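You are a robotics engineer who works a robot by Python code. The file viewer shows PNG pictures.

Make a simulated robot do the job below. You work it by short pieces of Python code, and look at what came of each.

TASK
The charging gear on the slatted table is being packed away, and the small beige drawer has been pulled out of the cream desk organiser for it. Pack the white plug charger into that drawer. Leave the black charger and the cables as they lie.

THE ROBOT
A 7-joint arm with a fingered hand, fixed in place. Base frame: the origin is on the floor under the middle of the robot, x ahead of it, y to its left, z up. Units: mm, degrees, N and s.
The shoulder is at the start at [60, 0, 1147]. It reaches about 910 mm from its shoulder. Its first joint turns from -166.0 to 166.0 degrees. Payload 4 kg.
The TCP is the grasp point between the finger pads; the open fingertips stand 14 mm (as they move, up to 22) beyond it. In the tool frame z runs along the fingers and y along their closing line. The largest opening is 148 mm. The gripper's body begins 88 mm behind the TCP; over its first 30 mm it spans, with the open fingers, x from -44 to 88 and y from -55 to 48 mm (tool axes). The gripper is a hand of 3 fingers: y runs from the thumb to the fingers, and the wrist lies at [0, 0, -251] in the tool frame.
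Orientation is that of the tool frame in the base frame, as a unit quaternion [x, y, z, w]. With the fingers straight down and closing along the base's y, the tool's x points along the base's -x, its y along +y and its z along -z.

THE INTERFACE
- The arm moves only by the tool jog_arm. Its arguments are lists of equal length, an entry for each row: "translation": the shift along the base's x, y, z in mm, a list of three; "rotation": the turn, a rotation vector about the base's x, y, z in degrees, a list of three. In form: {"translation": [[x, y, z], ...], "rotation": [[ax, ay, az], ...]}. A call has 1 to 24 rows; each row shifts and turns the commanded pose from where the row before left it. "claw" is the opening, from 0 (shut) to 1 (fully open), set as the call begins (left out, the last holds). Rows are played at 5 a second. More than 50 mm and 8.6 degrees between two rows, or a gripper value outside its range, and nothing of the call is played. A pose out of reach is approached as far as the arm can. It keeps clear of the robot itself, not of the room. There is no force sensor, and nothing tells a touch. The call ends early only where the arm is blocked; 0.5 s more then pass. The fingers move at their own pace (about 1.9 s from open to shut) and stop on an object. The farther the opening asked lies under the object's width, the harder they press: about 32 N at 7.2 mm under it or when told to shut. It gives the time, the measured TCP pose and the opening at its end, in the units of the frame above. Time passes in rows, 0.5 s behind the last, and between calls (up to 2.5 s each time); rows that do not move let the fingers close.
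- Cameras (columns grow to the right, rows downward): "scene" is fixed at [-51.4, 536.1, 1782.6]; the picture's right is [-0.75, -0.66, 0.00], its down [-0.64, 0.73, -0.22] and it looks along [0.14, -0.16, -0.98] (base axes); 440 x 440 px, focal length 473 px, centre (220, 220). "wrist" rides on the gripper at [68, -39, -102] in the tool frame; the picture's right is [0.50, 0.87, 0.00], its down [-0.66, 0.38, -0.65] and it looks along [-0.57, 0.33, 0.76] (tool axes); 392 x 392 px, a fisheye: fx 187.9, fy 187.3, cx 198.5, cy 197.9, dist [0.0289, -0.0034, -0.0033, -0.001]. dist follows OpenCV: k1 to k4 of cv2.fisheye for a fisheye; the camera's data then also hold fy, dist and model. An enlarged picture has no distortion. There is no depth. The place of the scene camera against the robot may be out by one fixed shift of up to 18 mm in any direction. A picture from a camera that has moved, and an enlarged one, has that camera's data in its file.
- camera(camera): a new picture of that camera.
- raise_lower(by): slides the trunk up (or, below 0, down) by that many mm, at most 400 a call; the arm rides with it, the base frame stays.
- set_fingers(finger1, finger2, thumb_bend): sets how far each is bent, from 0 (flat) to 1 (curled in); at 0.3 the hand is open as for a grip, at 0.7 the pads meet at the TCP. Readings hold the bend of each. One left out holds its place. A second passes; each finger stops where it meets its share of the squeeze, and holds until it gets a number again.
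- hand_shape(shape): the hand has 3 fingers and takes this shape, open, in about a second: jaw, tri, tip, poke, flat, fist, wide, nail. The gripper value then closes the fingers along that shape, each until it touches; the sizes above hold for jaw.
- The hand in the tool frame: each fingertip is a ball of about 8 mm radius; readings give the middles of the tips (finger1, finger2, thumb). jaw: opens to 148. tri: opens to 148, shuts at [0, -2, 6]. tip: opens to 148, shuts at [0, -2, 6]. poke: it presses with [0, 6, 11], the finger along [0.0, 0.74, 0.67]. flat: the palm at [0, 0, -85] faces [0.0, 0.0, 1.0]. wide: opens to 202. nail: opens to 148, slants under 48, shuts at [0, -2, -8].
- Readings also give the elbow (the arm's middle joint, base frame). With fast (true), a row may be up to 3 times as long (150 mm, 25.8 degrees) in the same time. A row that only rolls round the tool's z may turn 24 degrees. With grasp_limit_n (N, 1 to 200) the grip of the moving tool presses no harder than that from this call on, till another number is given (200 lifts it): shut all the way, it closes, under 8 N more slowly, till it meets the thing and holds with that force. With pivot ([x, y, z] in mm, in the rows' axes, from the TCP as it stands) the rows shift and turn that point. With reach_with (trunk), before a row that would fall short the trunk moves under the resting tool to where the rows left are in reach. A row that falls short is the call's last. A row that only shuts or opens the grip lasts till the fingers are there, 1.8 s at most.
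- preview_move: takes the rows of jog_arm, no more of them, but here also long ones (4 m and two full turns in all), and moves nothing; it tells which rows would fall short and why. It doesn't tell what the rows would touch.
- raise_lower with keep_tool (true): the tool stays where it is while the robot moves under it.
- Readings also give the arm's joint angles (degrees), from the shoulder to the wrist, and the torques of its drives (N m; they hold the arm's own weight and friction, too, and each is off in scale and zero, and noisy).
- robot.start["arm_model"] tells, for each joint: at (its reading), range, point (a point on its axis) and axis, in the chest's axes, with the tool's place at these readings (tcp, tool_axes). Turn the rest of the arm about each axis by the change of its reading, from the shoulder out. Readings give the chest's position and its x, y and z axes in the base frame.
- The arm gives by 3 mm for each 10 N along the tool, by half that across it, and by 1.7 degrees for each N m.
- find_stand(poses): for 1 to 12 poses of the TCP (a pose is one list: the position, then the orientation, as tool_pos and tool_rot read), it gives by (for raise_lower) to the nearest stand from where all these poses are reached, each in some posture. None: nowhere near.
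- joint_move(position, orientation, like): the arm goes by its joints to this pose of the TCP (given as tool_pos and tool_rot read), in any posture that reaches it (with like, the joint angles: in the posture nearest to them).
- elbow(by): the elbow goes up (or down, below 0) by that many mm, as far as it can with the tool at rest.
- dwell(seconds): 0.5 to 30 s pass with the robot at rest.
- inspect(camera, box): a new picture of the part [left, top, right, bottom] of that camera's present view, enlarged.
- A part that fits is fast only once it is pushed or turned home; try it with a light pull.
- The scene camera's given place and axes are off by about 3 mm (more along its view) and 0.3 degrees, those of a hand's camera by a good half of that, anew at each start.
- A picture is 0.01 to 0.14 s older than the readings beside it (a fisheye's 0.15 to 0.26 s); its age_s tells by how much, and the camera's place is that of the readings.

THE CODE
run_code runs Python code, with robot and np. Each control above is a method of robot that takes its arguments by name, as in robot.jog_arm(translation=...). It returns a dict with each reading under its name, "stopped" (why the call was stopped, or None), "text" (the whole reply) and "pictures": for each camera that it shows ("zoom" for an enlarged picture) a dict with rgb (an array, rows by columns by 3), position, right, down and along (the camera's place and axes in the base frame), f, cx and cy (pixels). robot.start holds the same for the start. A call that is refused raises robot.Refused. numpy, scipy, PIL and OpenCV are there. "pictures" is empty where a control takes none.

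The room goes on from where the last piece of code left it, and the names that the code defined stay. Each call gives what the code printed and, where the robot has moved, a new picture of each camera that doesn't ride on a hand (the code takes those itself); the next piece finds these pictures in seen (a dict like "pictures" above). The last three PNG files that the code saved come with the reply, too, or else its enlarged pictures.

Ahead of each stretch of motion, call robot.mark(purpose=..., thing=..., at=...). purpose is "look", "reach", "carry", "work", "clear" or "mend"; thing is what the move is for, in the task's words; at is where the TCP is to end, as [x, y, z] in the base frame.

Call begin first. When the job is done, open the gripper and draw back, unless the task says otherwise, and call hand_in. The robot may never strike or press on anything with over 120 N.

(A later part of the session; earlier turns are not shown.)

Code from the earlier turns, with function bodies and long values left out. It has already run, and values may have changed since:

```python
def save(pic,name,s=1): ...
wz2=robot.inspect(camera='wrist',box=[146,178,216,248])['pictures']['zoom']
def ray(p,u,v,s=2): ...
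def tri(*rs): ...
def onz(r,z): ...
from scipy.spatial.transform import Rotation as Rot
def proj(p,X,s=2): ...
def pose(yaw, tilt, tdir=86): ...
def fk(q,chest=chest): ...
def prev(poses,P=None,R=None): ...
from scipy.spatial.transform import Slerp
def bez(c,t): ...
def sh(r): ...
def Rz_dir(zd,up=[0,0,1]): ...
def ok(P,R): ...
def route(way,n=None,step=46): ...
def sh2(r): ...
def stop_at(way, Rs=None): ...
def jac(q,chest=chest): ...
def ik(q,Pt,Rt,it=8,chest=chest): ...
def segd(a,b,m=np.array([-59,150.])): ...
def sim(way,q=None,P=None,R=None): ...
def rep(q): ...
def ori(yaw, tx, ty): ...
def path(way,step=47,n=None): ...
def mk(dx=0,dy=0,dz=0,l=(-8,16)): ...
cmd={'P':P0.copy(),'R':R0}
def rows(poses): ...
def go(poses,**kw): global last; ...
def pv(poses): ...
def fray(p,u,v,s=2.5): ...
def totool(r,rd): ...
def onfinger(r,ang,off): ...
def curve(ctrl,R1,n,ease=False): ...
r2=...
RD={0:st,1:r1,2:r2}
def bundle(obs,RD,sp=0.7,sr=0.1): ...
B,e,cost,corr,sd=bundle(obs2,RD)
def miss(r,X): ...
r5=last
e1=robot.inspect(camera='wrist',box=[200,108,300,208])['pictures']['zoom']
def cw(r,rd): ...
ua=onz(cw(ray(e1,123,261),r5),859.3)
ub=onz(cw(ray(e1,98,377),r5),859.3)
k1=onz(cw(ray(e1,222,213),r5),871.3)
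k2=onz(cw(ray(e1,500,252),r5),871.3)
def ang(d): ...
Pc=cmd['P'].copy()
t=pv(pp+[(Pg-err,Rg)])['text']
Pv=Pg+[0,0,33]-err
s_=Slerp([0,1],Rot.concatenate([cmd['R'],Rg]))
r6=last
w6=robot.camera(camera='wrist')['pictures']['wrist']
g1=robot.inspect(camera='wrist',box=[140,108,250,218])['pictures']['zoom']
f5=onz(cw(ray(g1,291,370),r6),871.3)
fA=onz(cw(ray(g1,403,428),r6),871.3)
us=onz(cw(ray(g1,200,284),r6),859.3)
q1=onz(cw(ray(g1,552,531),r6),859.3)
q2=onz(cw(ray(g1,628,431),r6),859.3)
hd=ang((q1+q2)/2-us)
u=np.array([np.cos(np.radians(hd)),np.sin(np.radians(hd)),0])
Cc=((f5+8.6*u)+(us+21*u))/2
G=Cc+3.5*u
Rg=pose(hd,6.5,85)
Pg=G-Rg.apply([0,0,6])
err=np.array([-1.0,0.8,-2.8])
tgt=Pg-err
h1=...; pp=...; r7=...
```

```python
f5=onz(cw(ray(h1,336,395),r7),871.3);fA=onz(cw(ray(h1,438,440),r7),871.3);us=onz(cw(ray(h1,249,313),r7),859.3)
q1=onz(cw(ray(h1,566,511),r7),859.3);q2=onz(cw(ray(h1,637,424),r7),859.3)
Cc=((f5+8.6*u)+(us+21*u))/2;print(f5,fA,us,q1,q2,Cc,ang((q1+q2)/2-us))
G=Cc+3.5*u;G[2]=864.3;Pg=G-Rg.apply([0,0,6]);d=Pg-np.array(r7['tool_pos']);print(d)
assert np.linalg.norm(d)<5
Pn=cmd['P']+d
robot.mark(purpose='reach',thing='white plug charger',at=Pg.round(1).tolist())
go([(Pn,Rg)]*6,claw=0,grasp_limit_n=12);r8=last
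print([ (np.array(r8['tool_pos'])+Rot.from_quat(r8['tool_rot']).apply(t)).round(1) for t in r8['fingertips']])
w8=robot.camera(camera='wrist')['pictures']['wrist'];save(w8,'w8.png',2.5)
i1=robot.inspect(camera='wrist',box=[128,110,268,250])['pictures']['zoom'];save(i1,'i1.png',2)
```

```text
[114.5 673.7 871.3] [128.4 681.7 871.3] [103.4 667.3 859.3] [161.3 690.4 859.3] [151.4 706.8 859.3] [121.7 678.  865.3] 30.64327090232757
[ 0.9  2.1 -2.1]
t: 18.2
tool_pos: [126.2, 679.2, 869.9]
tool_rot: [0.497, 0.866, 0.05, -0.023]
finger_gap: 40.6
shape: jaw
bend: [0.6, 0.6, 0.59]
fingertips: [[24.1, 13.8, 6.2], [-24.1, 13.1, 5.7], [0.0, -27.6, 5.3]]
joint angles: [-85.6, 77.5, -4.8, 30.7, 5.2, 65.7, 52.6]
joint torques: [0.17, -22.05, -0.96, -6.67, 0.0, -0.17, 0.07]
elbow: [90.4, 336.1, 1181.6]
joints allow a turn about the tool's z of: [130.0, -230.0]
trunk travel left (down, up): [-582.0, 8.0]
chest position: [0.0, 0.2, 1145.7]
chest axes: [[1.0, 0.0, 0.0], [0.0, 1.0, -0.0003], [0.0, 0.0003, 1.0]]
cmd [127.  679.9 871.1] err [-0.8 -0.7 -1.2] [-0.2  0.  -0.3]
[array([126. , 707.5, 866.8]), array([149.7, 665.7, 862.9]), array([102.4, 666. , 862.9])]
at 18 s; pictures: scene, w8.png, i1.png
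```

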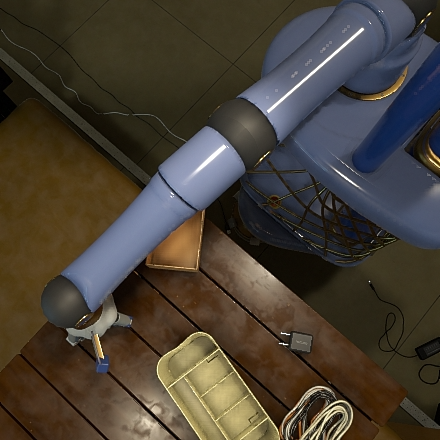

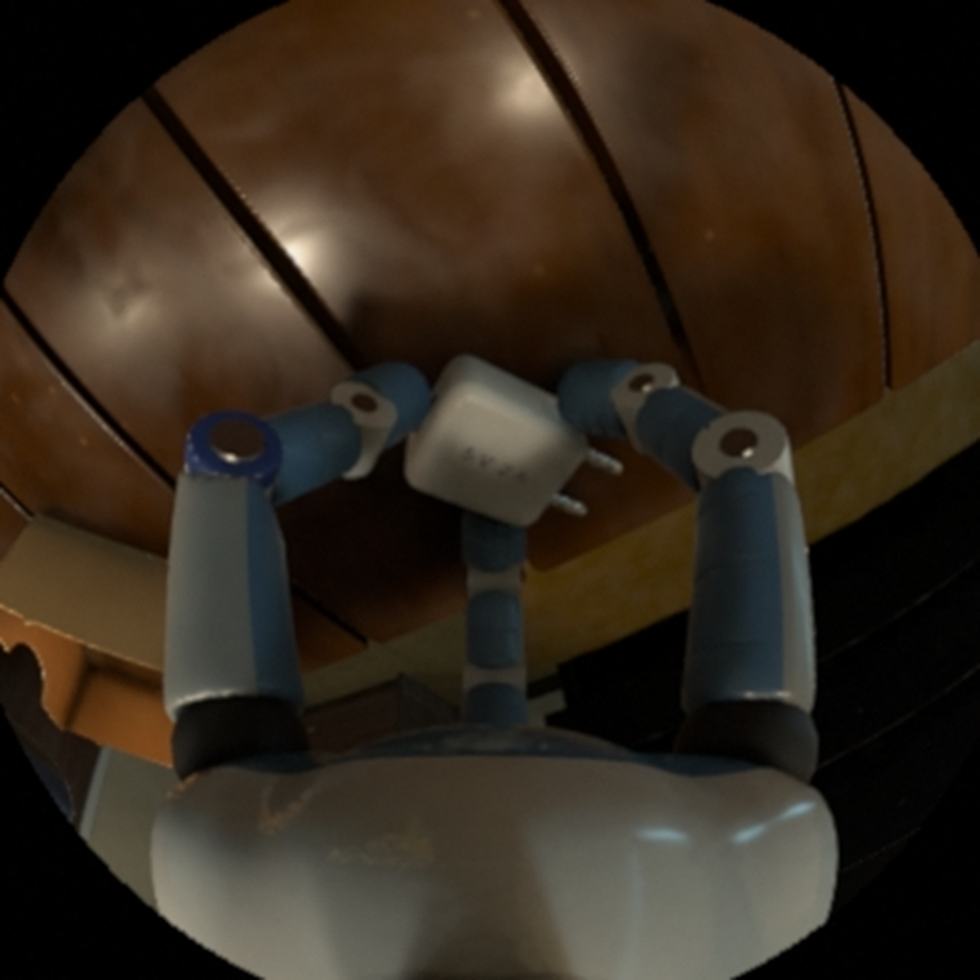

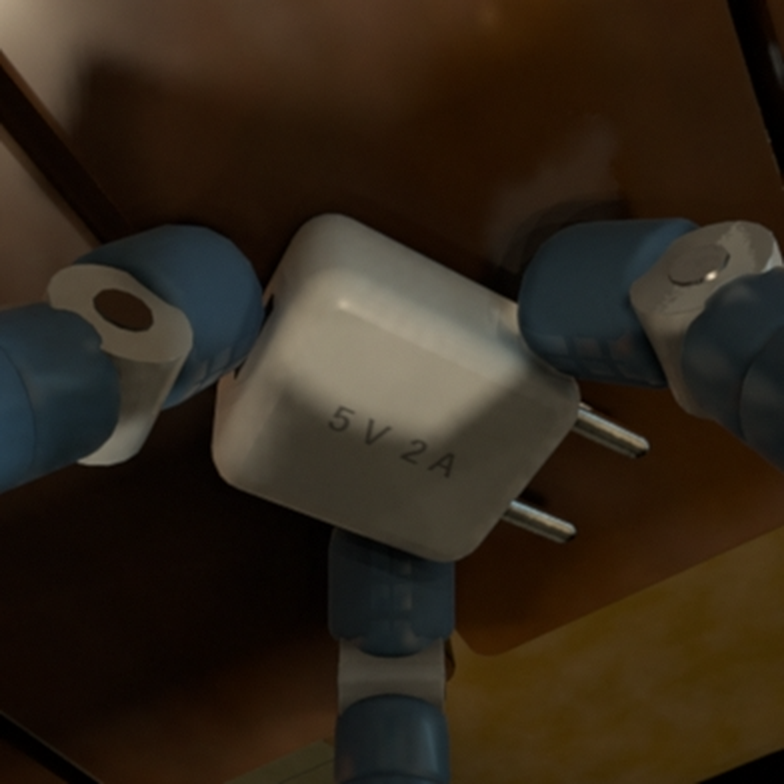

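```python
for k,(u_,v_,a_,off) in {'f1 mid':(737,442,30,10),'f1 mid out':(780,440,30,10),'f1 dist':(641,384,30,8.5),'th mid':(237,442,-90,10),'th mid out':(190,445,-90,10),'th dist':(364,403,-90,8.5),'th dist out':(335,392,-90,8.5)}.items(): print(k,onfinger(totool(fray(w8,u_,v_),r8),a_,off))
# notch, on the wall B-C
bc=B['C']-B['B'];bc[2]=0;Lbc=np.linalg.norm(bc);ul=bc/Lbc;us_=np.array([ul[1],-ul[0],0])
Dc=(B['A']+B['B']+B['C']+B['D'])/4
print('drawer',Dc,ang(us_),Lbc,np.linalg.norm(B['A']-B['B']),np.linalg.norm(B['D']-B['C']),np.linalg.norm(B['D']-B['A']))
for c in ((272,333),(290,308),(330,290),(380,284),(440,289),(470,303),(478,317)):
    o,d=corr(0,ray(wz2,*c));X=o+d*((B['B']-o)@us_)/(d@us_);print(round((X-Dc)@ul,1),round(X[2],1))
Pc=cmd['P'].copy()
robot.mark(purpose='carry',thing='white plug charger',at=[124,470,940])
go([(Pc+[0,-0.5,5],Rg),(Pc+[0,-1.5,14],Rg),(Pc+[0,-3,26],Rg)]);r9=last
i2=robot.inspect(camera='wrist',box=[128,110,268,250])['pictures']['zoom'];save(i2,'i2.png',2)
```

```text
f1 mid [ 53.7 -39.1]
f1 mid out [ 60.5 -43. ]
f1 dist [43.2 -6. ]
th mid [ 57.2 -41.8]
th mid out [ 63.8 -47. ]
th dist [ 39.6 -12.3]
th dist out [ 46.5 -13. ]
drawer [122.  468.5 898.4] 35.78461707271064 130.60981724764318 96.13803383711321 95.84079500953156 130.33564975146535
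-26.9 899.3
-23.2 890.3
-13.2 884.5
0.0 883.5
16.2 887.1
24.4 893.2
26.8 898.7
t: 19.2
tool_pos: [125.5, 677.3, 896.8]
tool_rot: [0.497, 0.866, 0.05, -0.023]
finger_gap: 40.0
shape: jaw
bend: [0.6, 0.6, 0.59]
fingertips: [[22.8, 12.9, 4.6], [-23.2, 13.4, 5.2], [-0.3, -26.2, 4.9]]
joint angles: [-85.7, 73.5, -4.7, 33.9, 5.1, 66.4, 52.5]
joint torques: [0.09, -21.65, -1.04, -6.5, 0.07, -0.12, 0.07]
elbow: [88.3, 331.3, 1205.5]
joints allow a turn about the tool's z of: [130.0, -230.0]
trunk travel left (down, up): [-582.0, 8.0]
chest position: [0.1, 0.1, 1145.7]
chest axes: [[1.0, 0.0, -0.0001], [0.0, 1.0, -0.0003], [0.0001, 0.0003, 1.0]]
cmd [127.  676.9 897.1] err [-1.5  0.4 -0.3] [-0.2  0.  -0.3]
at 19 s; pictures: scene, i2.png
```

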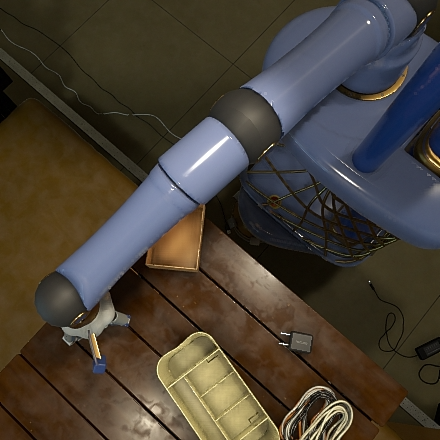

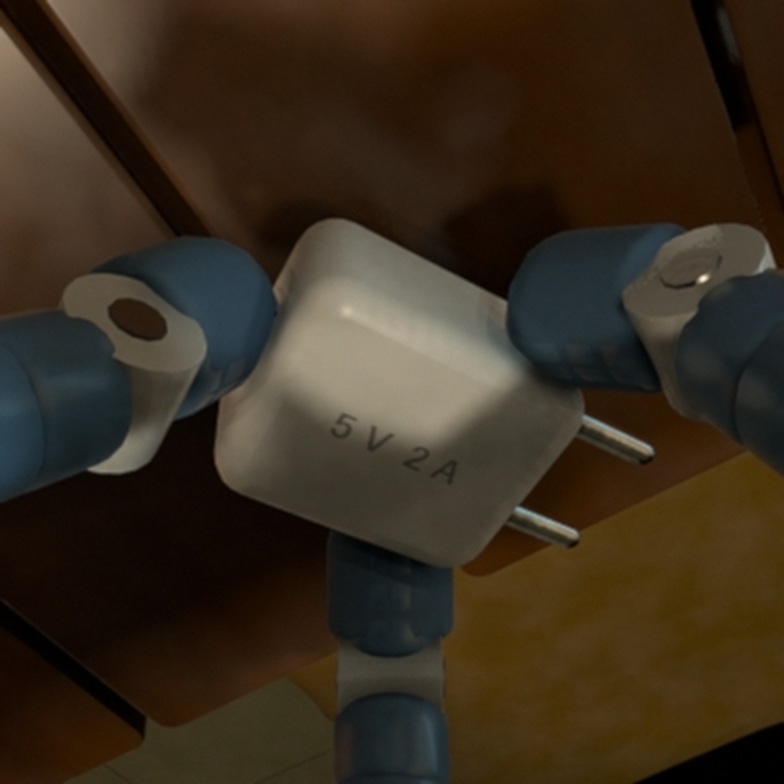

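```python
R9=Rot.from_quat(r9['tool_rot']);P9=np.array(r9['tool_pos'])
dz=P9[2]-r8['tool_pos'][2]+0.8
pt={k:R9.inv().apply(onz(cw(ray(i2,*c),r9),z+dz)-P9) for k,c,z in (('5',(344,426),871.3),('A',(446,472),871.3),('q1',(575,538),859.3),('q2',(650,455),859.3))}
print(pt,np.linalg.norm(pt['q1']-pt['q2']))
up_t=Rot.from_quat(r8['tool_rot']).inv().apply([0,0,1])
ax_t=np.cross(pt['q2']-pt['q1'],up_t);ax_t/=np.linalg.norm(ax_t);ax_t*=np.sign(ax_t[1]);sd_t=np.cross(up_t,ax_t)
cen_t=((pt['5']+8.6*ax_t-12*up_t)+((pt['q1']+pt['q2'])/2-40.3*ax_t))/2;print(cen_t,ax_t,up_t)
def spheres(op=(0,0,0)):
    S_=[]
    for a,ch,o in ((30,[(28.5,7),(42,-7),(53,-39.5)],op[0]),(150,[(28.5,7),(41,-9),(54.5,-40.5)],op[1]),(-90,[(28.5,7),(38.5,-12.5),(56.5,-42)],op[2])):
        ch=np.array(ch,float)+np.array([[o,0],[o*.85,0],[o*.55,0]]);uu=np.array([np.cos(np.radians(a)),np.sin(np.radians(a)),0])
        for i in (0,1):
            for t in np.linspace(0,1,12):
                r_,z_=ch[i]*(1-t)+ch[i+1]*t;S_.append([*(uu*r_+[0,0,z_]),10.3 if i==0 else 9.5,{30:0,150:1,-90:2}[a]])
    for sx in(-1,1):
        for sy in(-1,1):
            for sz in(-1,1):S_.append([*(cen_t+ax_t*16.7*sx+sd_t*13.9*sy+up_t*7.9*sz),4.3,3])
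    for k in('q1','q2'):S_.append([*(pt[k]-1.2*ax_t),2,4])
    return np.array(S_)
# wall points (inner faces), drawer axes s,l,z
def walls():
    Wp=[];hs,hl=46.3,63.5
    for l in np.linspace(-hl,hl,128):
        top=898.4-(15*np.sqrt(max(0,1-(l/27)**2)))
        for z in np.linspace(850,top,30):Wp+=[[-hs,l,z]]
        for z in np.linspace(850,898.4,30):Wp+=[[hs,l,z]]
    for s in np.linspace(-hs,hs,94):
        for z in np.linspace(850,898.4,30):Wp+=[[s,-hl,z],[s,hl,z]]
    return np.array(Wp)
from scipy.spatial import cKDTree
tree=cKDTree(walls());Md=np.array([us_,ul,[0,0,1]])
def Rplace(h,ts,tl=0):
    # charger flat with heading h, then its prong end dipped by ts, rolled by tl
    a=np.array([np.cos(np.radians(h)),np.sin(np.radians(h)),0]);b=np.cross([0,0,1],a)
    Rf=Rot.from_matrix(np.array([a,b,[0,0,1]]).T@np.array([ax_t,sd_t,up_t]))
    return Rot.from_rotvec(b*np.radians(ts))*Rot.from_rotvec(a*np.radians(tl))*Rf
def fit(h,ts,tl,s,l,op=(0,0,0),lift=0):
    S_=spheres(op);R=Rplace(h,ts,tl);X=R.apply(S_[:,:3]);m=S_[:,4]==3
    z=848.8-(X[m,2]-4.3).min()+lift;Y=X@Md.T+[s,l,z]
    d=tree.query(Y)[0]-S_[:,3]
    return np.array([d[S_[:,4]==i].min() for i in range(5)]),z,(Y[S_[:,4]<3,2]-S_[S_[:,4]<3,3]).min()-848.8
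for h in (25.8,35.8,45.8):
  for ts in (0,4,8):
    best=max(((fit(h,ts,0,s,l)[0].min(),s,l) for s in np.arange(-2,12,.5) for l in np.arange(-8,9,2)))
    print(h,ts,np.round(best,1),*fit(h,ts,0,*best[1:]),Rplace(h,ts).apply([0,0,100]))
```

```text
{'5': array([-1.9, -8.2, -2.9]), 'A': array([-2.4,  8. , -1.9]), 'q1': array([-12.5,  40.3,  11.3]), 'q2': array([ 6.6, 40.7, 13.1])} 19.118580537822933
[-2.5 -0.1  9.6] [-0.   1.   0.1] [ 0.1  0.1 -1. ]
25.8 0 [-0.2  7.   6. ] [ 2.2  9.1 -0.1 15.8 -0.2] 870.8000000000001 2.9258623551743312 [  1.6  10.9 -99.4]
25.8 4 [0.7 3.5 2. ] [ 3.6  4.8  0.8 19.5  0.7] 871.964249297496 3.555355427709628 [ -4.7   7.9 -99.6]
25.8 8 [2.2 2.5 0. ] [ 2.5  2.2  2.2 20.8  2.7] 873.0365938686424 3.623396020471205 [-10.9   4.8 -99.3]
35.8 0 [ 1.8 10.5  8. ] [ 5.2  1.8  3.2 14.2  2.3] 870.8000000000001 2.9258623551743312 [ -0.3  11.  -99.4]
35.8 4 [1.1 4.  8. ] [ 6.4  6.   1.2 20.9  1.1] 871.964249297496 3.555355427709628 [ -6.    6.9 -99.6]
35.8 8 [2.6 3.  2. ] [ 8.4  4.8  2.6 22.1  3.1] 873.0365938686424 3.623396020471205 [-11.6   2.9 -99.3]
45.8 0 [-1.  4.  8.] [ 3.4  0.7 -1.  18.3 -0.7] 870.8000000000001 2.9258623551743312 [ -2.2  10.8 -99.4]
45.8 4 [0.5 2.  8. ] [ 3.   0.5  0.6 20.4  1.9] 871.964249297496 3.555355427709628 [ -7.1   5.8 -99.6]
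45.8 8 [ 0.2 -0.5  8. ] [ 2.6  0.6  0.2 21.3  5.3] 873.0365938686424 3.623396020471205 [-11.9   0.8 -99.3]
at 19 s; pictures: none, as the robot has not moved
```

```python
def fit2(h,ts,tl,s,l,S_):
    R=Rplace(h,ts,tl);X=R.apply(S_[:,:3]);m=S_[:,4]==3
    z=848.8-(X[m,2]-4.3).min();Y=X@Md.T+[s,l,z]
    d=tree.query(Y)[0]
    top=np.where(Y[:,0]<0,898.4-15*np.sqrt(np.clip(1-(Y[:,1]/27)**2,0,1)),898.4)
    out=((abs(Y[:,0])>46.3)|(abs(Y[:,1])>63.5))&(Y[:,2]<top)
    d=np.where(out,-d,d)-S_[:,3]
    return np.array([d[S_[:,4]==i].min() for i in range(5)]),z,(Y[S_[:,4]<3,2]-S_[S_[:,4]<3,3]).min()-848.8
from scipy.optimize import minimize
for h0,op in ((35.8,(4,4,2)),(155.8,(2,4,4)),(-84.2,(4,2,4)),(-24.2,(2,4,4)),(95.8,(4,2,4))):
  S_=spheres(op)
  for tmax in (0,5,8,11):
    def f(x):
        t=np.array(x[1:3]);n=np.linalg.norm(t)
        if n>tmax:t=t*tmax/n
        return -fit2(x[0],*t,x[3],x[4],S_)[0].min()+0.01*max(0,n-tmax)
    best=None
    for a in (0,60,-60,180):
        x0=np.array([h0,tmax*np.cos(np.radians(a)),tmax*np.sin(np.radians(a)),3,0])
        r=minimize(f,x0,method='Nelder-Mead',options=dict(maxfev=250,initial_simplex=np.vstack([x0,x0+np.diag([4,2,2,3,4])])))
        if best is None or r.fun<best.fun:best=r
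    x=best.x.copy();n=np.linalg.norm(x[1:3]);x[1:3]*=min(1,tmax/max(n,1e-9))
    print(h0,tmax,x,*fit2(*x,S_))
```

```text
35.8 0 [35.8 -0.   0.   6.3  1.1] [ 8.1  4.7 -1.4 18.4 -1.3] 870.8000000000001 2.7983855903137282
35.8 5 [35.8  5.  -0.7  4.5  1.6] [ 7.3  3.9  0.9 20.4  0.9] 872.3688760369613 3.664469170773714
35.8 8 [35.6  8.  -0.8  4.   1.6] [ 6.   2.9  2.1 21.1  2.1] 873.1864333745935 3.6664225318272656
35.8 11 [34.  10.8 -1.9  3.5  1.8] [ 3.9  3.2  3.2 21.6  3.2] 874.1303880172075 4.357630089345776
155.8 0 [154.2   0.    0.    6.7   2. ] [ 0.1  0.1  0.1 14.  19.3] 870.8000000000001 2.6709088254531252
155.8 5 [154.8   3.5  -3.5   9.2  -1.4] [ 1.3  1.3  1.3 10.  23.1] 872.5549176549152 5.624447727382972
155.8 8 [154.5   4.   -6.9  10.9  -1.3] [ 1.6  1.6  1.6  7.4 22.7] 873.3110027264661 6.303886206508196
155.8 11 [157.5  11.    0.4   9.6  -5.4] [ 1.8  1.8  1.8  9.1 26.8] 873.8734053594931 2.993017032425655
-84.2 0 [-84.8   0.   -0.   11.1  -3. ] [ 1.2  1.2  1.2 12.1 19.7] 870.8000000000001 2.6709088254531252
-84.2 5 [-85.8   2.9  -4.1   9.9  -4.1] [ 1.9  1.9  1.9 13.4 19.7] 872.4780473795673 6.011251704272354
-84.2 8 [-86.5   3.9  -7.    8.7   1.6] [ 2.2  2.2  2.2 14.6 22.2] 873.294515242243 6.226382914842247
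-84.2 11 [-87.6   7.4  -8.1   9.3   3.2] [ 2.6  2.6  2.6 13.8 22.5] 874.4287163130376 5.880202557330449
-24.2 0 [-25.8   0.    0.   -8.    7.8] [-1.2 -1.2 -1.2 12.7 25.7] 870.8000000000001 2.6709088254531252
-24.2 5 [-23.9   3.2   3.8  -7.1   2.4] [-0.6 -0.6 -0.6 13.4 23.5] 872.7388819699755 2.4479038070792285
-24.2 8 [-22.6   7.    3.8  -8.6   2.7] [-0.3 -0.3 -0.3 11.7 24.7] 873.7757379915917 2.392422174412104
-24.2 11 [-21.5  10.3   3.8  -9.8   2.6] [ 0.   0.   0.   9.7 26. ] 874.5853714846935 2.325571047438416
95.8 0 [ 95.2   0.   -0.  -14.5  15.3] [-2.  -2.  -2.   8.8  7.4] 870.8000000000001 2.6709088254531252
95.8 5 [ 94.1   3.6  -3.5 -13.4  11.5] [-1.2 -1.2 -1.1  9.8 12.4] 872.5561092354184 5.6667303829846105
95.8 8 [ 96.2  -6.4   2.5 -13.3  11.3] [-1.5 -1.5 -1.5 10.2 10.2] 873.1403617107378 1.4879686596874535
95.8 11 [ 92.4   7.5  -8.1 -12.3   5.4] [-0.3 -0.3 -0.3 10.8 20.2] 874.433578693409 5.894340932135492
at 19 s; pictures: none, as the robot has not moved
```

```python
Rp=Rplace(35.6,8,-0.8);Pp=Dc+4*us_+1.6*ul;Pp[2]=873.2
err=np.array([-1.5,-1.0,-2.0]);Pv=Pp+[0,0,60]-err
print(Pp,Rp.apply([0,0,100]))
pp=curve([cmd['P']+[0,-25,85],Pv+[0,45,55],Pv],Rp,10,True)
for P_,R_ in pp: print(P_,end=' ')
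t=pv(pp+[(Pp-err,Rp)])['text'];print(t)
if t.startswith('every row'):
    robot.mark(purpose='carry',thing='white plug charger',at=Pp.round(1).tolist())
    go(pp);r10=last
    w10=robot.camera(camera='wrist')['pictures']['wrist'];save(w10,'w10.png',2.5)
    j1=robot.inspect(camera='wrist',box=[90,60,300,270])['pictures']['zoom'];save(j1,'j1.png',2)
    for k in 'ABCD':print(k,proj(j1,B[k]))
```

```text
[124.3 472.1 873.2] [-10.8   1.8 -99.4]
[126.9 663.4 924.5] [126.8 642.1 945.7] [126.6 616.4 959.8] [126.4 589.3 967.6] [126.3 562.9 970.1] [126.1 538.3 968.4] [126.  516.5 963.2] [125.9 498.1 955.3] [125.8 483.6 945.6] [125.8 473.1 935.2] every row is in reach
fingertips at the last pose, as now bent (base frame): [[121.0, 499.0, 871.0], [149.0, 462.0, 867.0], [103.0, 458.0, 872.0]]
t: 21.7
tool_pos: [125.4, 471.4, 933.6]
tool_rot: [0.449, 0.892, -0.017, -0.053]
finger_gap: 40.0
shape: jaw
bend: [0.6, 0.6, 0.59]
fingertips: [[22.8, 12.9, 4.6], [-23.2, 13.4, 5.2], [-0.3, -26.2, 4.9]]
joint angles: [-79.2, 36.8, -0.6, 100.3, 9.8, 43.7, 34.9]
joint torques: [-0.54, -15.8, -0.42, -5.13, 0.0, 0.0, 0.06]
elbow: [102.9, 229.5, 1394.6]
joints allow a turn about the tool's z of: [160.0, -260.0]
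trunk travel left (down, up): [-582.0, 8.0]
chest position: [0.0, 0.7, 1146.1]
chest axes: [[1.0, 0.0, 0.0002], [0.0, 1.0, -0.0003], [-0.0002, 0.0003, 1.0]]
cmd [125.8 473.1 935.2] err [-0.4 -1.7 -1.6] [-0.   0.1 -0.2]
A [424.  629.2]
B [186.8 526.3]
C [364.1  99.8]
D [677.  336.5]
at 22 s; pictures: scene, w10.png, j1.png
```

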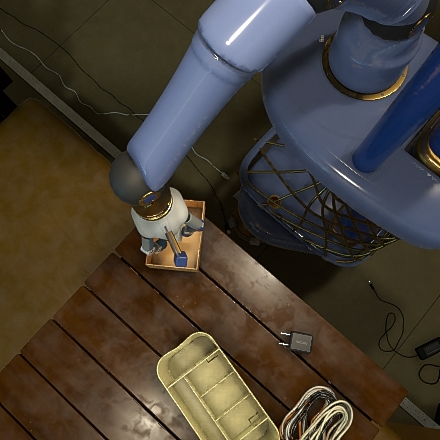

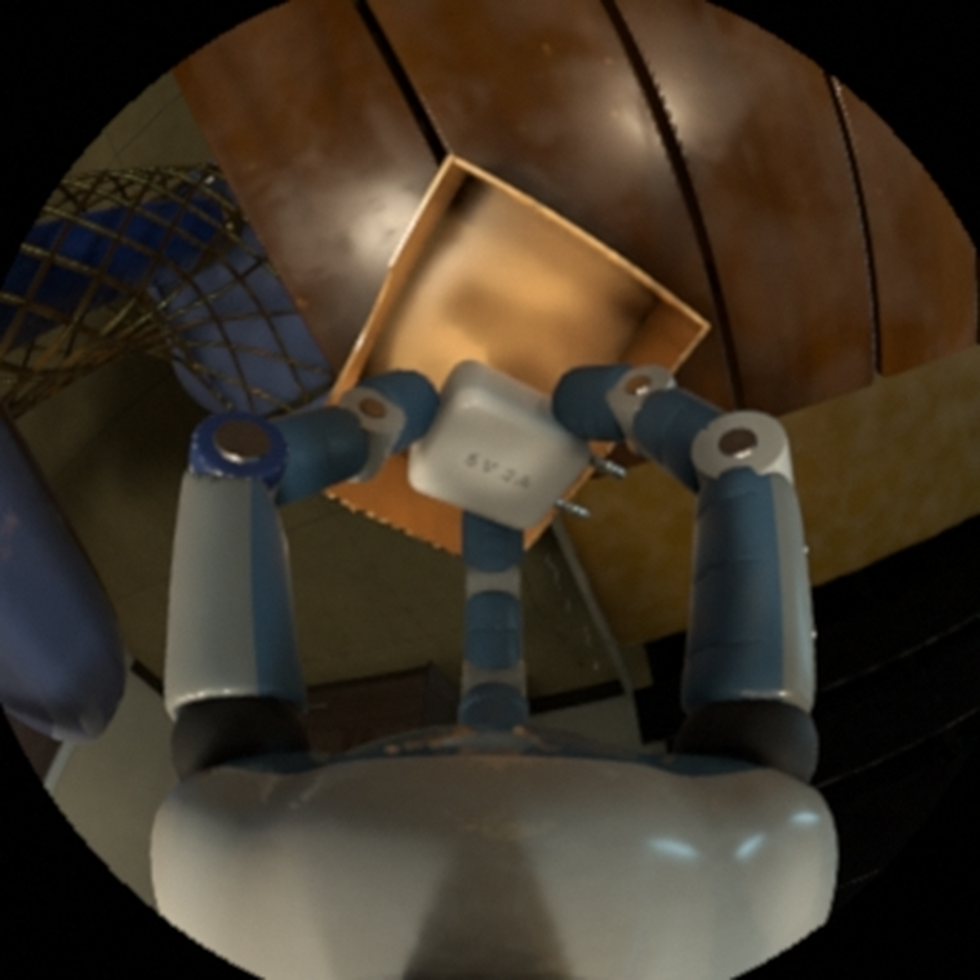

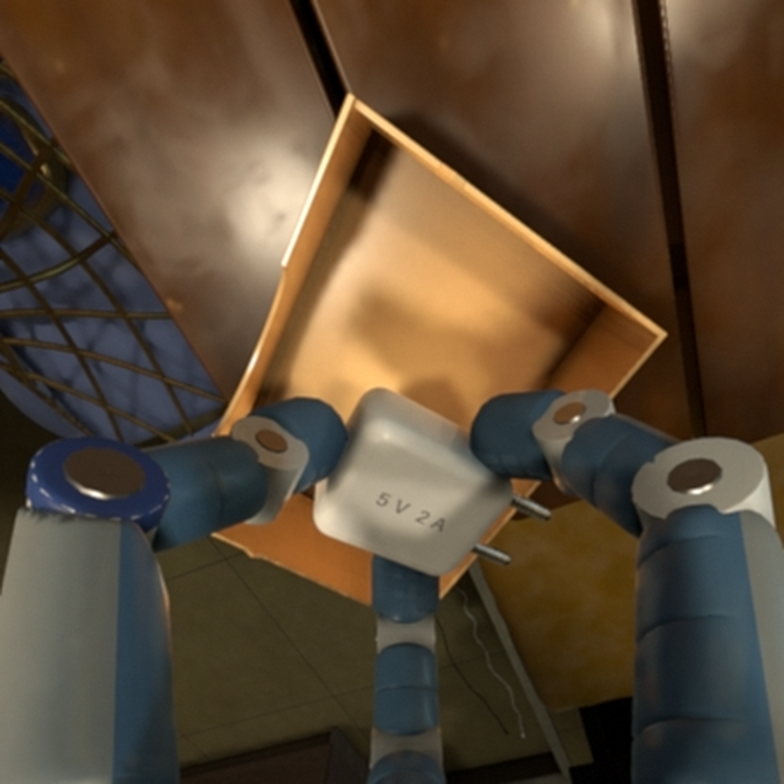

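```python
RD[4]=r10
k1=robot.inspect(camera='wrist',box=[165,48,205,88])['pictures']['zoom'];k2=robot.inspect(camera='wrist',box=[258,110,298,150])['pictures']['zoom']
k3=robot.inspect(camera='wrist',box=[195,165,260,230])['pictures']['zoom']
save(k1,'k1.png',2);save(k2,'k2.png',2);save(k3,'k3.png',2)
for nm,c in (('C',(349,95)),('D',(666,335)),('AD',(443,596)),('AD2',(616,394)),('AB',(215,538)),('AB2',(365,605)),('notch',(283,267))):
    X=onz(cw(ray(j1,*c),r10),898.4);print(nm,X,(X-Dc)@Md.T)
print([(B[k]-Dc)@Md.T for k in 'ABCD'])
Xc=onz(cw(ray(j1,349,95),r10),898.4);Xd=onz(cw(ray(j1,666,335),r10),898.4);print(np.linalg.norm(Xc-Xd))
```

```text
C [ 43.9 489.2 898.4] [-51.2  62.5   0. ]
D [121.5 545.5 898.4] [44.6 62.8  0. ]
AD [186.4 456.5 898.4] [ 45.2 -47.3   0. ]
AD2 [132.7 530.3 898.4] [44.8 43.9  0. ]
AB [131.4 391.  898.4] [-37.7 -68.3   0. ]
AB2 [179.7 426.8 898.4] [ 22.4 -67.5   0. ]
notch [ 67.  458.4 898.4] [-50.5  24.    0. ]
[array([ 48.1, -64.9,  -0.7]), array([-48. , -65.5,   1.3]), array([-48. ,  65.1,   0.3]), array([47.8, 65.4, -0.9])]
95.80492986733906
at 22 s; pictures: k1.png, k2.png, k3.png
```

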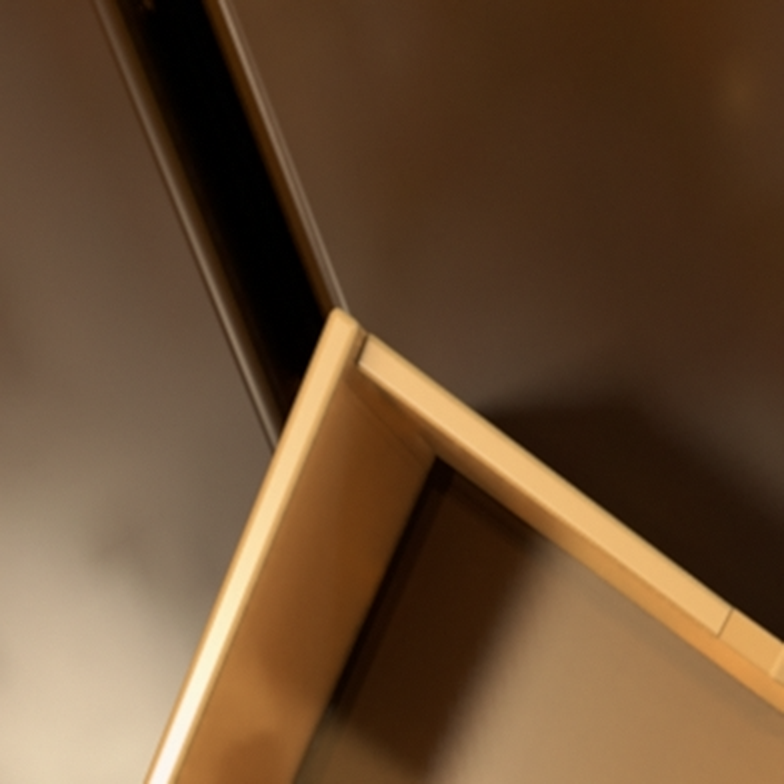

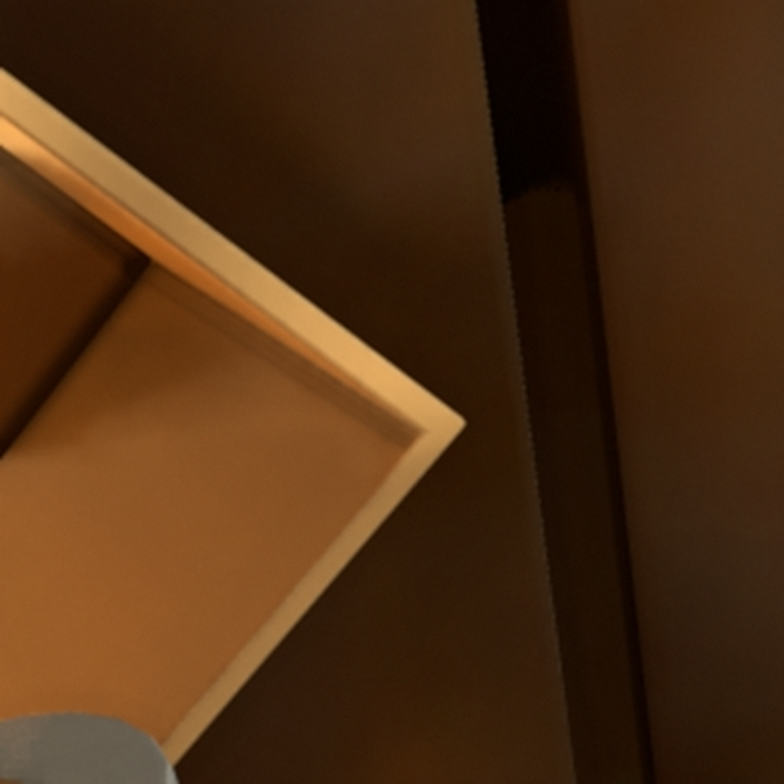

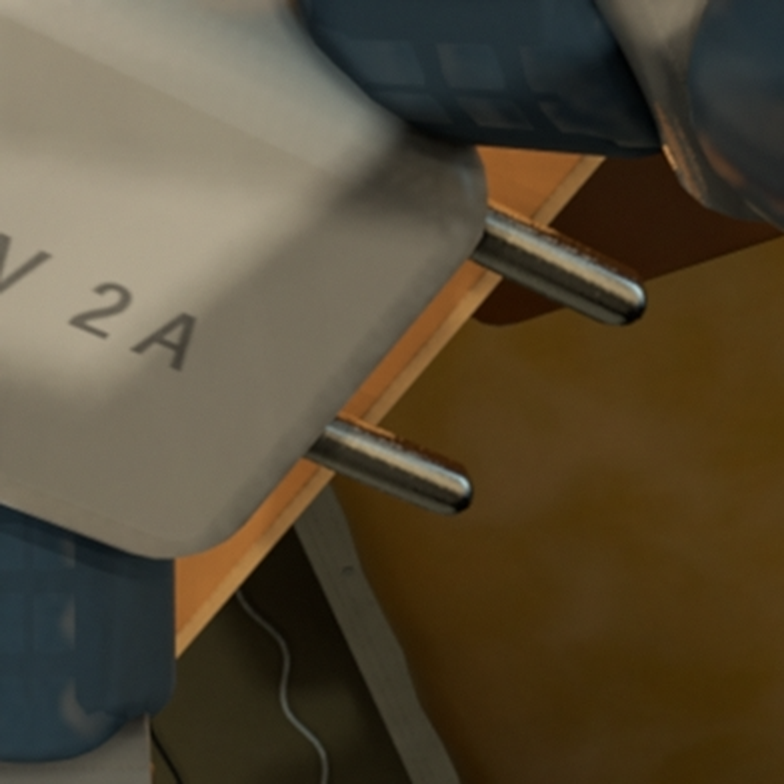

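```python
Dc2=Dc-3.1*us_-2.6*ul
Pp=Dc2+3.7*us_+1.6*ul;Pp[2]=873.2
err=np.array([-1.2,-1.5,-1.6])
pp=[(Pp-err+ds*us_+[0,0,z],Rp) for ds,z in ((-0.5,54),(-3,45),(-3,34),(-2.5,24),(-2,16),(-1.5,11))]
robot.mark(purpose='carry',thing='white plug charger',at=Pp.round(1).tolist())
go(pp);r11=last
print('rel',(np.array(r11['tool_pos'])-Dc2)@Md.T)
w11=robot.camera(camera='wrist')['pictures']['wrist'];save(w11,'w11.png',2.5)
m1=robot.inspect(camera='wrist',box=[80,30,320,270])['pictures']['zoom'];save(m1,'m1.png',2)
m2=robot.inspect(camera='scene',box=[135,190,219,274])['pictures']['zoom'];save(m2,'m2.png',2)
```

```text
t: 23.2
tool_pos: [122.4, 470.3, 885.0]
tool_rot: [0.448, 0.892, -0.018, -0.052]
finger_gap: 40.0
shape: jaw
bend: [0.6, 0.6, 0.59]
fingertips: [[22.8, 12.9, 4.6], [-22.5, 12.9, 5.0], [-0.3, -26.2, 4.9]]
joint angles: [-78.8, 42.2, 0.3, 101.3, 10.3, 37.3, 34.1]
joint torques: [0.23, -17.04, -0.26, -4.44, 0.15, -0.12, 0.06]
elbow: [108.3, 248.7, 1372.6]
joints allow a turn about the tool's z of: [160.0, -260.0]
trunk travel left (down, up): [-582.0, 8.0]
chest position: [0.2, 0.8, 1146.1]
chest axes: [[1.0, 0.0, 0.0], [0.0, 1.0, -0.0004], [0.0, 0.0004, 1.0]]
cmd [123.1 468.6 885.8] err [-0.7  1.7 -0.8] [-0.2  0.1 -0.1]
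rel [  4.5   3.9 -13.4]
at 23 s; pictures: scene, w11.png, m1.png, m2.png
```

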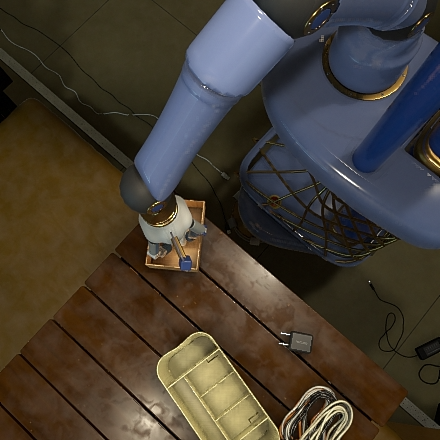

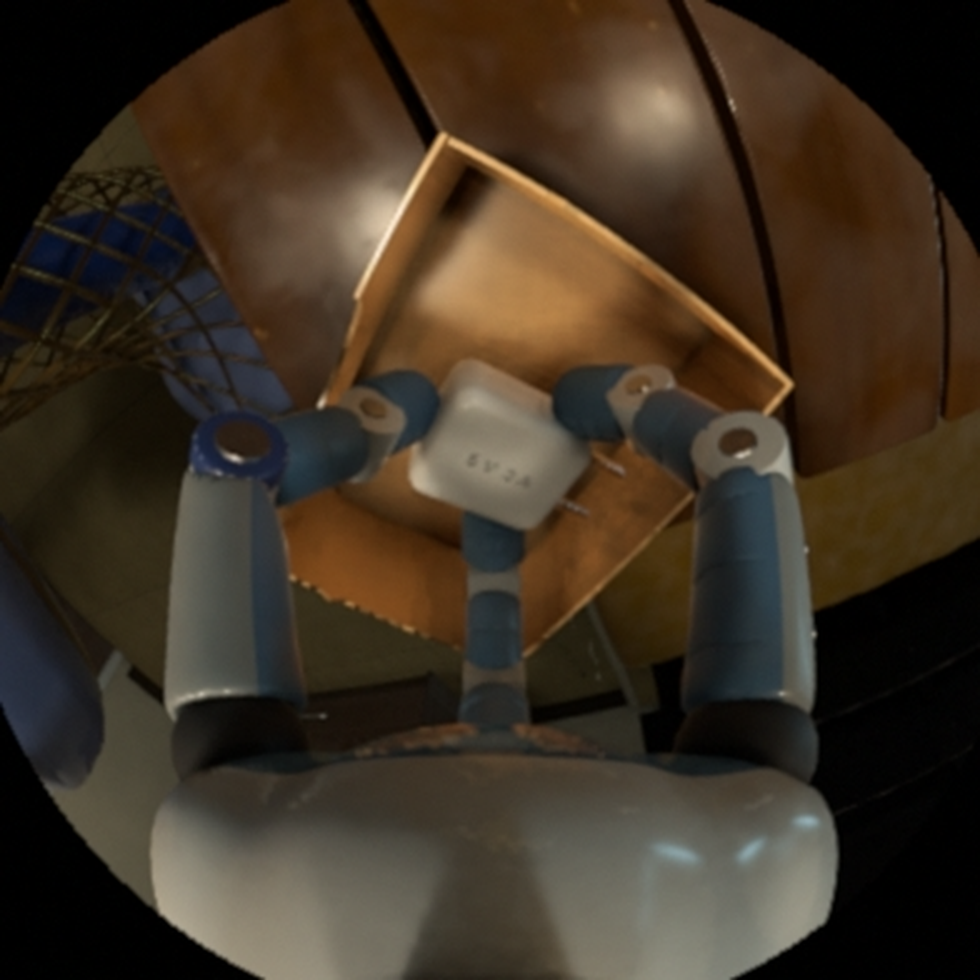

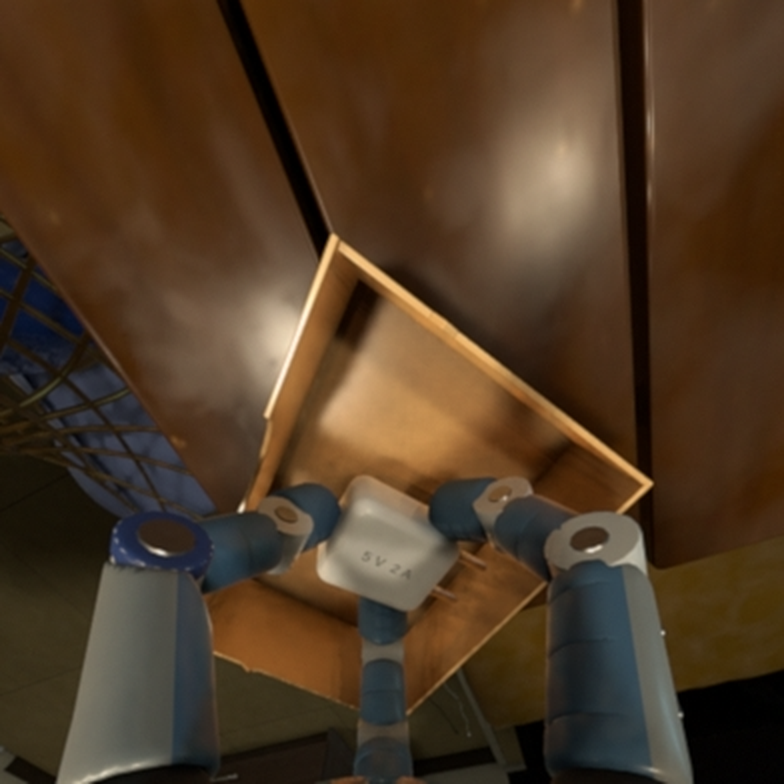

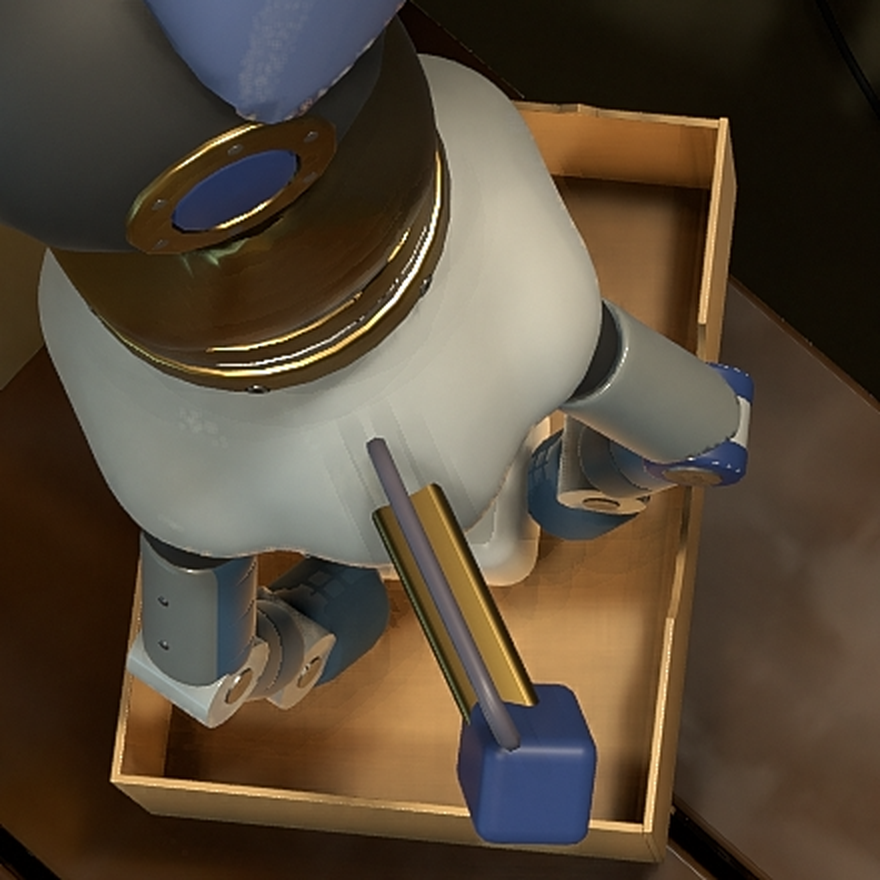

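```python
for nm,c in (('C',(333,234)),('D',(653,485)),('AD',(412,712)),('AD2',(545,588))):
    X=onz(cw(ray(m1,*c),r11),898.4);print(nm,(X-Dc2)@Md.T)
d=Pp-np.array(r11['tool_pos']);d[2]-=0.3;print(d)
Pc=cmd['P'].copy()
robot.mark(purpose='carry',thing='white plug charger',at=Pp.round(1).tolist())
go([(Pc+d*s,Rp) for s in (0.4,0.7,0.9,1.0)]);r12=last
print('rel',(np.array(r12['tool_pos'])-Dc2)@Md.T)
n1=robot.inspect(camera='wrist',box=[120,110,280,270])['pictures']['zoom'];save(n1,'n1.png',2)
n2=robot.inspect(camera='scene',box=[135,190,219,274])['pictures']['zoom'];save(n2,'n2.png',2)
```

```text
C [-46.7  67.5   0. ]
D [48.4 67.6  0. ]
AD [ 49.2 -49.1   0. ]
AD2 [49.  28.1  0. ]
[  0.7  -2.3 -12.1]
t: 24.4
tool_pos: [124.0, 466.9, 873.1]
tool_rot: [0.448, 0.892, -0.018, -0.052]
finger_gap: 39.9
shape: jaw
bend: [0.6, 0.6, 0.59]
fingertips: [[22.8, 12.9, 4.6], [-22.5, 12.9, 5.0], [-0.3, -26.2, 4.9]]
joint angles: [-78.5, 43.2, 0.5, 102.0, 10.4, 35.5, 33.7]
joint torques: [-0.57, -15.45, -1.02, -3.58, 0.03, -0.1, 0.09]
elbow: [109.7, 249.9, 1368.7]
joints allow a turn about the tool's z of: [170.0, -260.0]
trunk travel left (down, up): [-582.0, 8.0]
chest position: [0.1, 0.5, 1146.1]
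chest axes: [[1.0, 0.0, 0.0001], [0.0, 1.0, -0.0001], [-0.0001, 0.0001, 1.0]]
cmd [123.7 466.3 873.7] err [ 0.3  0.6 -0.6] [-0.2  0.1 -0.1]
rel [  3.8   0.2 -25.3]
at 24 s; pictures: scene, n1.png, n2.png
```

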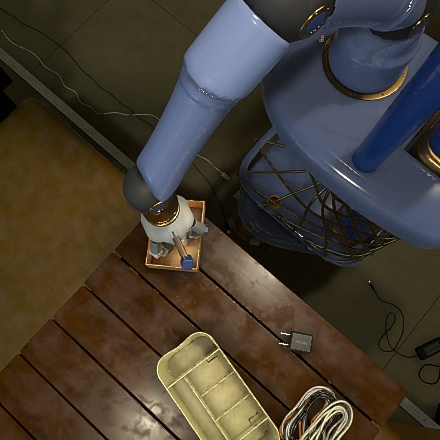

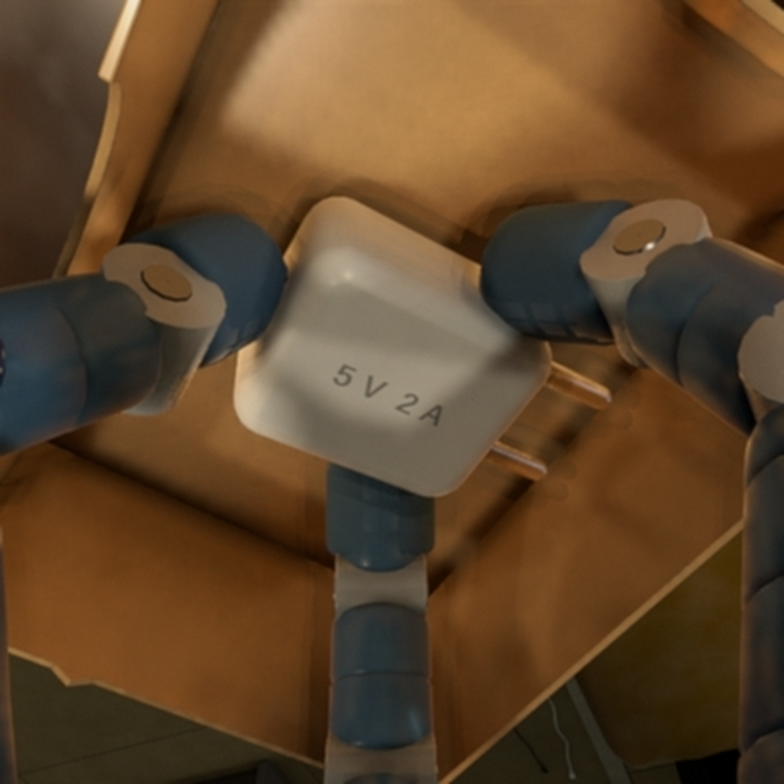

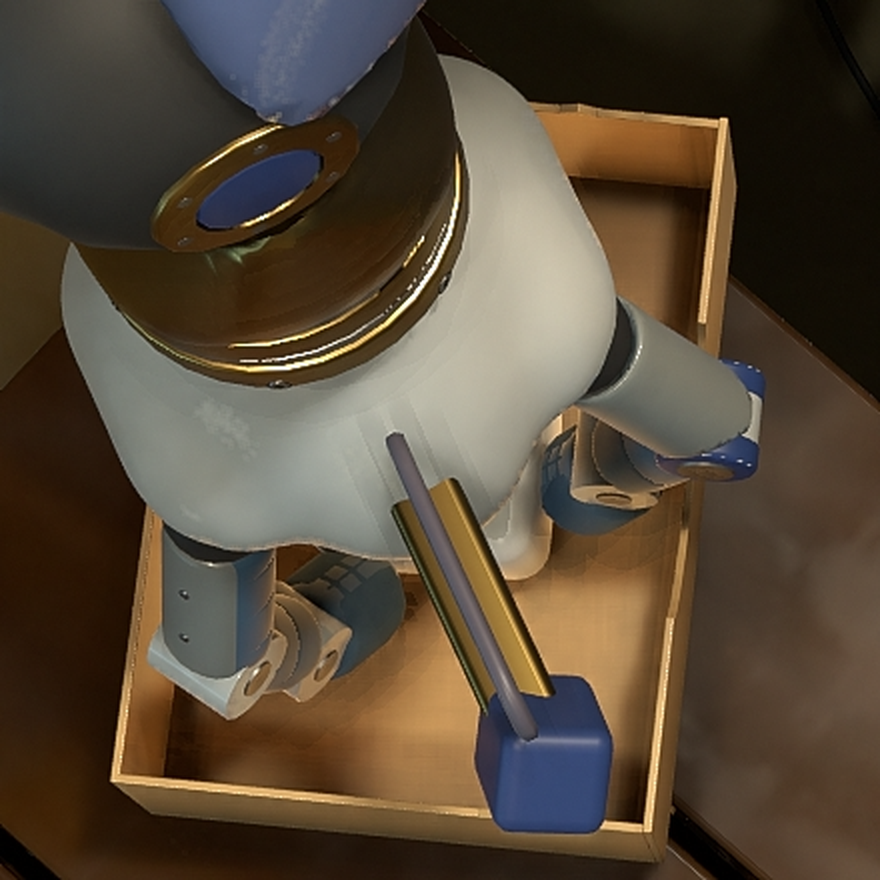

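```python
robot.mark(purpose='clear',thing='white plug charger',at=[round(v,1) for v in r12['tool_pos']])
r13=robot.set_fingers(finger1=0.568,finger2=0.568,thumb_bend=0.583);print(r13['text'])
o1=robot.inspect(camera='wrist',box=[120,110,280,270])['pictures']['zoom'];save(o1,'o1.png',2)
o2=robot.inspect(camera='scene',box=[135,190,219,274])['pictures']['zoom'];save(o2,'o2.png',2)
```

```text
t: 25.6
tool_pos: [124.0, 467.0, 872.9]
tool_rot: [0.448, 0.892, -0.018, -0.052]
finger_gap: 40.4
shape: fingers
bend: [0.56, 0.56, 0.58]
fingertips: [[29.9, 16.5, 4.6], [-29.8, 17.1, 4.6], [-0.3, -29.9, 5.5]]
joint angles: [-78.5, 43.3, 0.5, 102.0, 10.4, 35.6, 33.7]
joint torques: [-0.27, -16.6, -0.39, -4.36, 0.05, -0.13, 0.08]
elbow: [109.7, 249.9, 1368.7]
trunk travel left (down, up): [-582.0, 8.0]
chest position: [0.2, 0.7, 1146.1]
chest axes: [[1.0, 0.0, 0.0], [0.0, 1.0, -0.0002], [0.0, 0.0002, 1.0]]
at 26 s; pictures: scene, o1.png, o2.png
```

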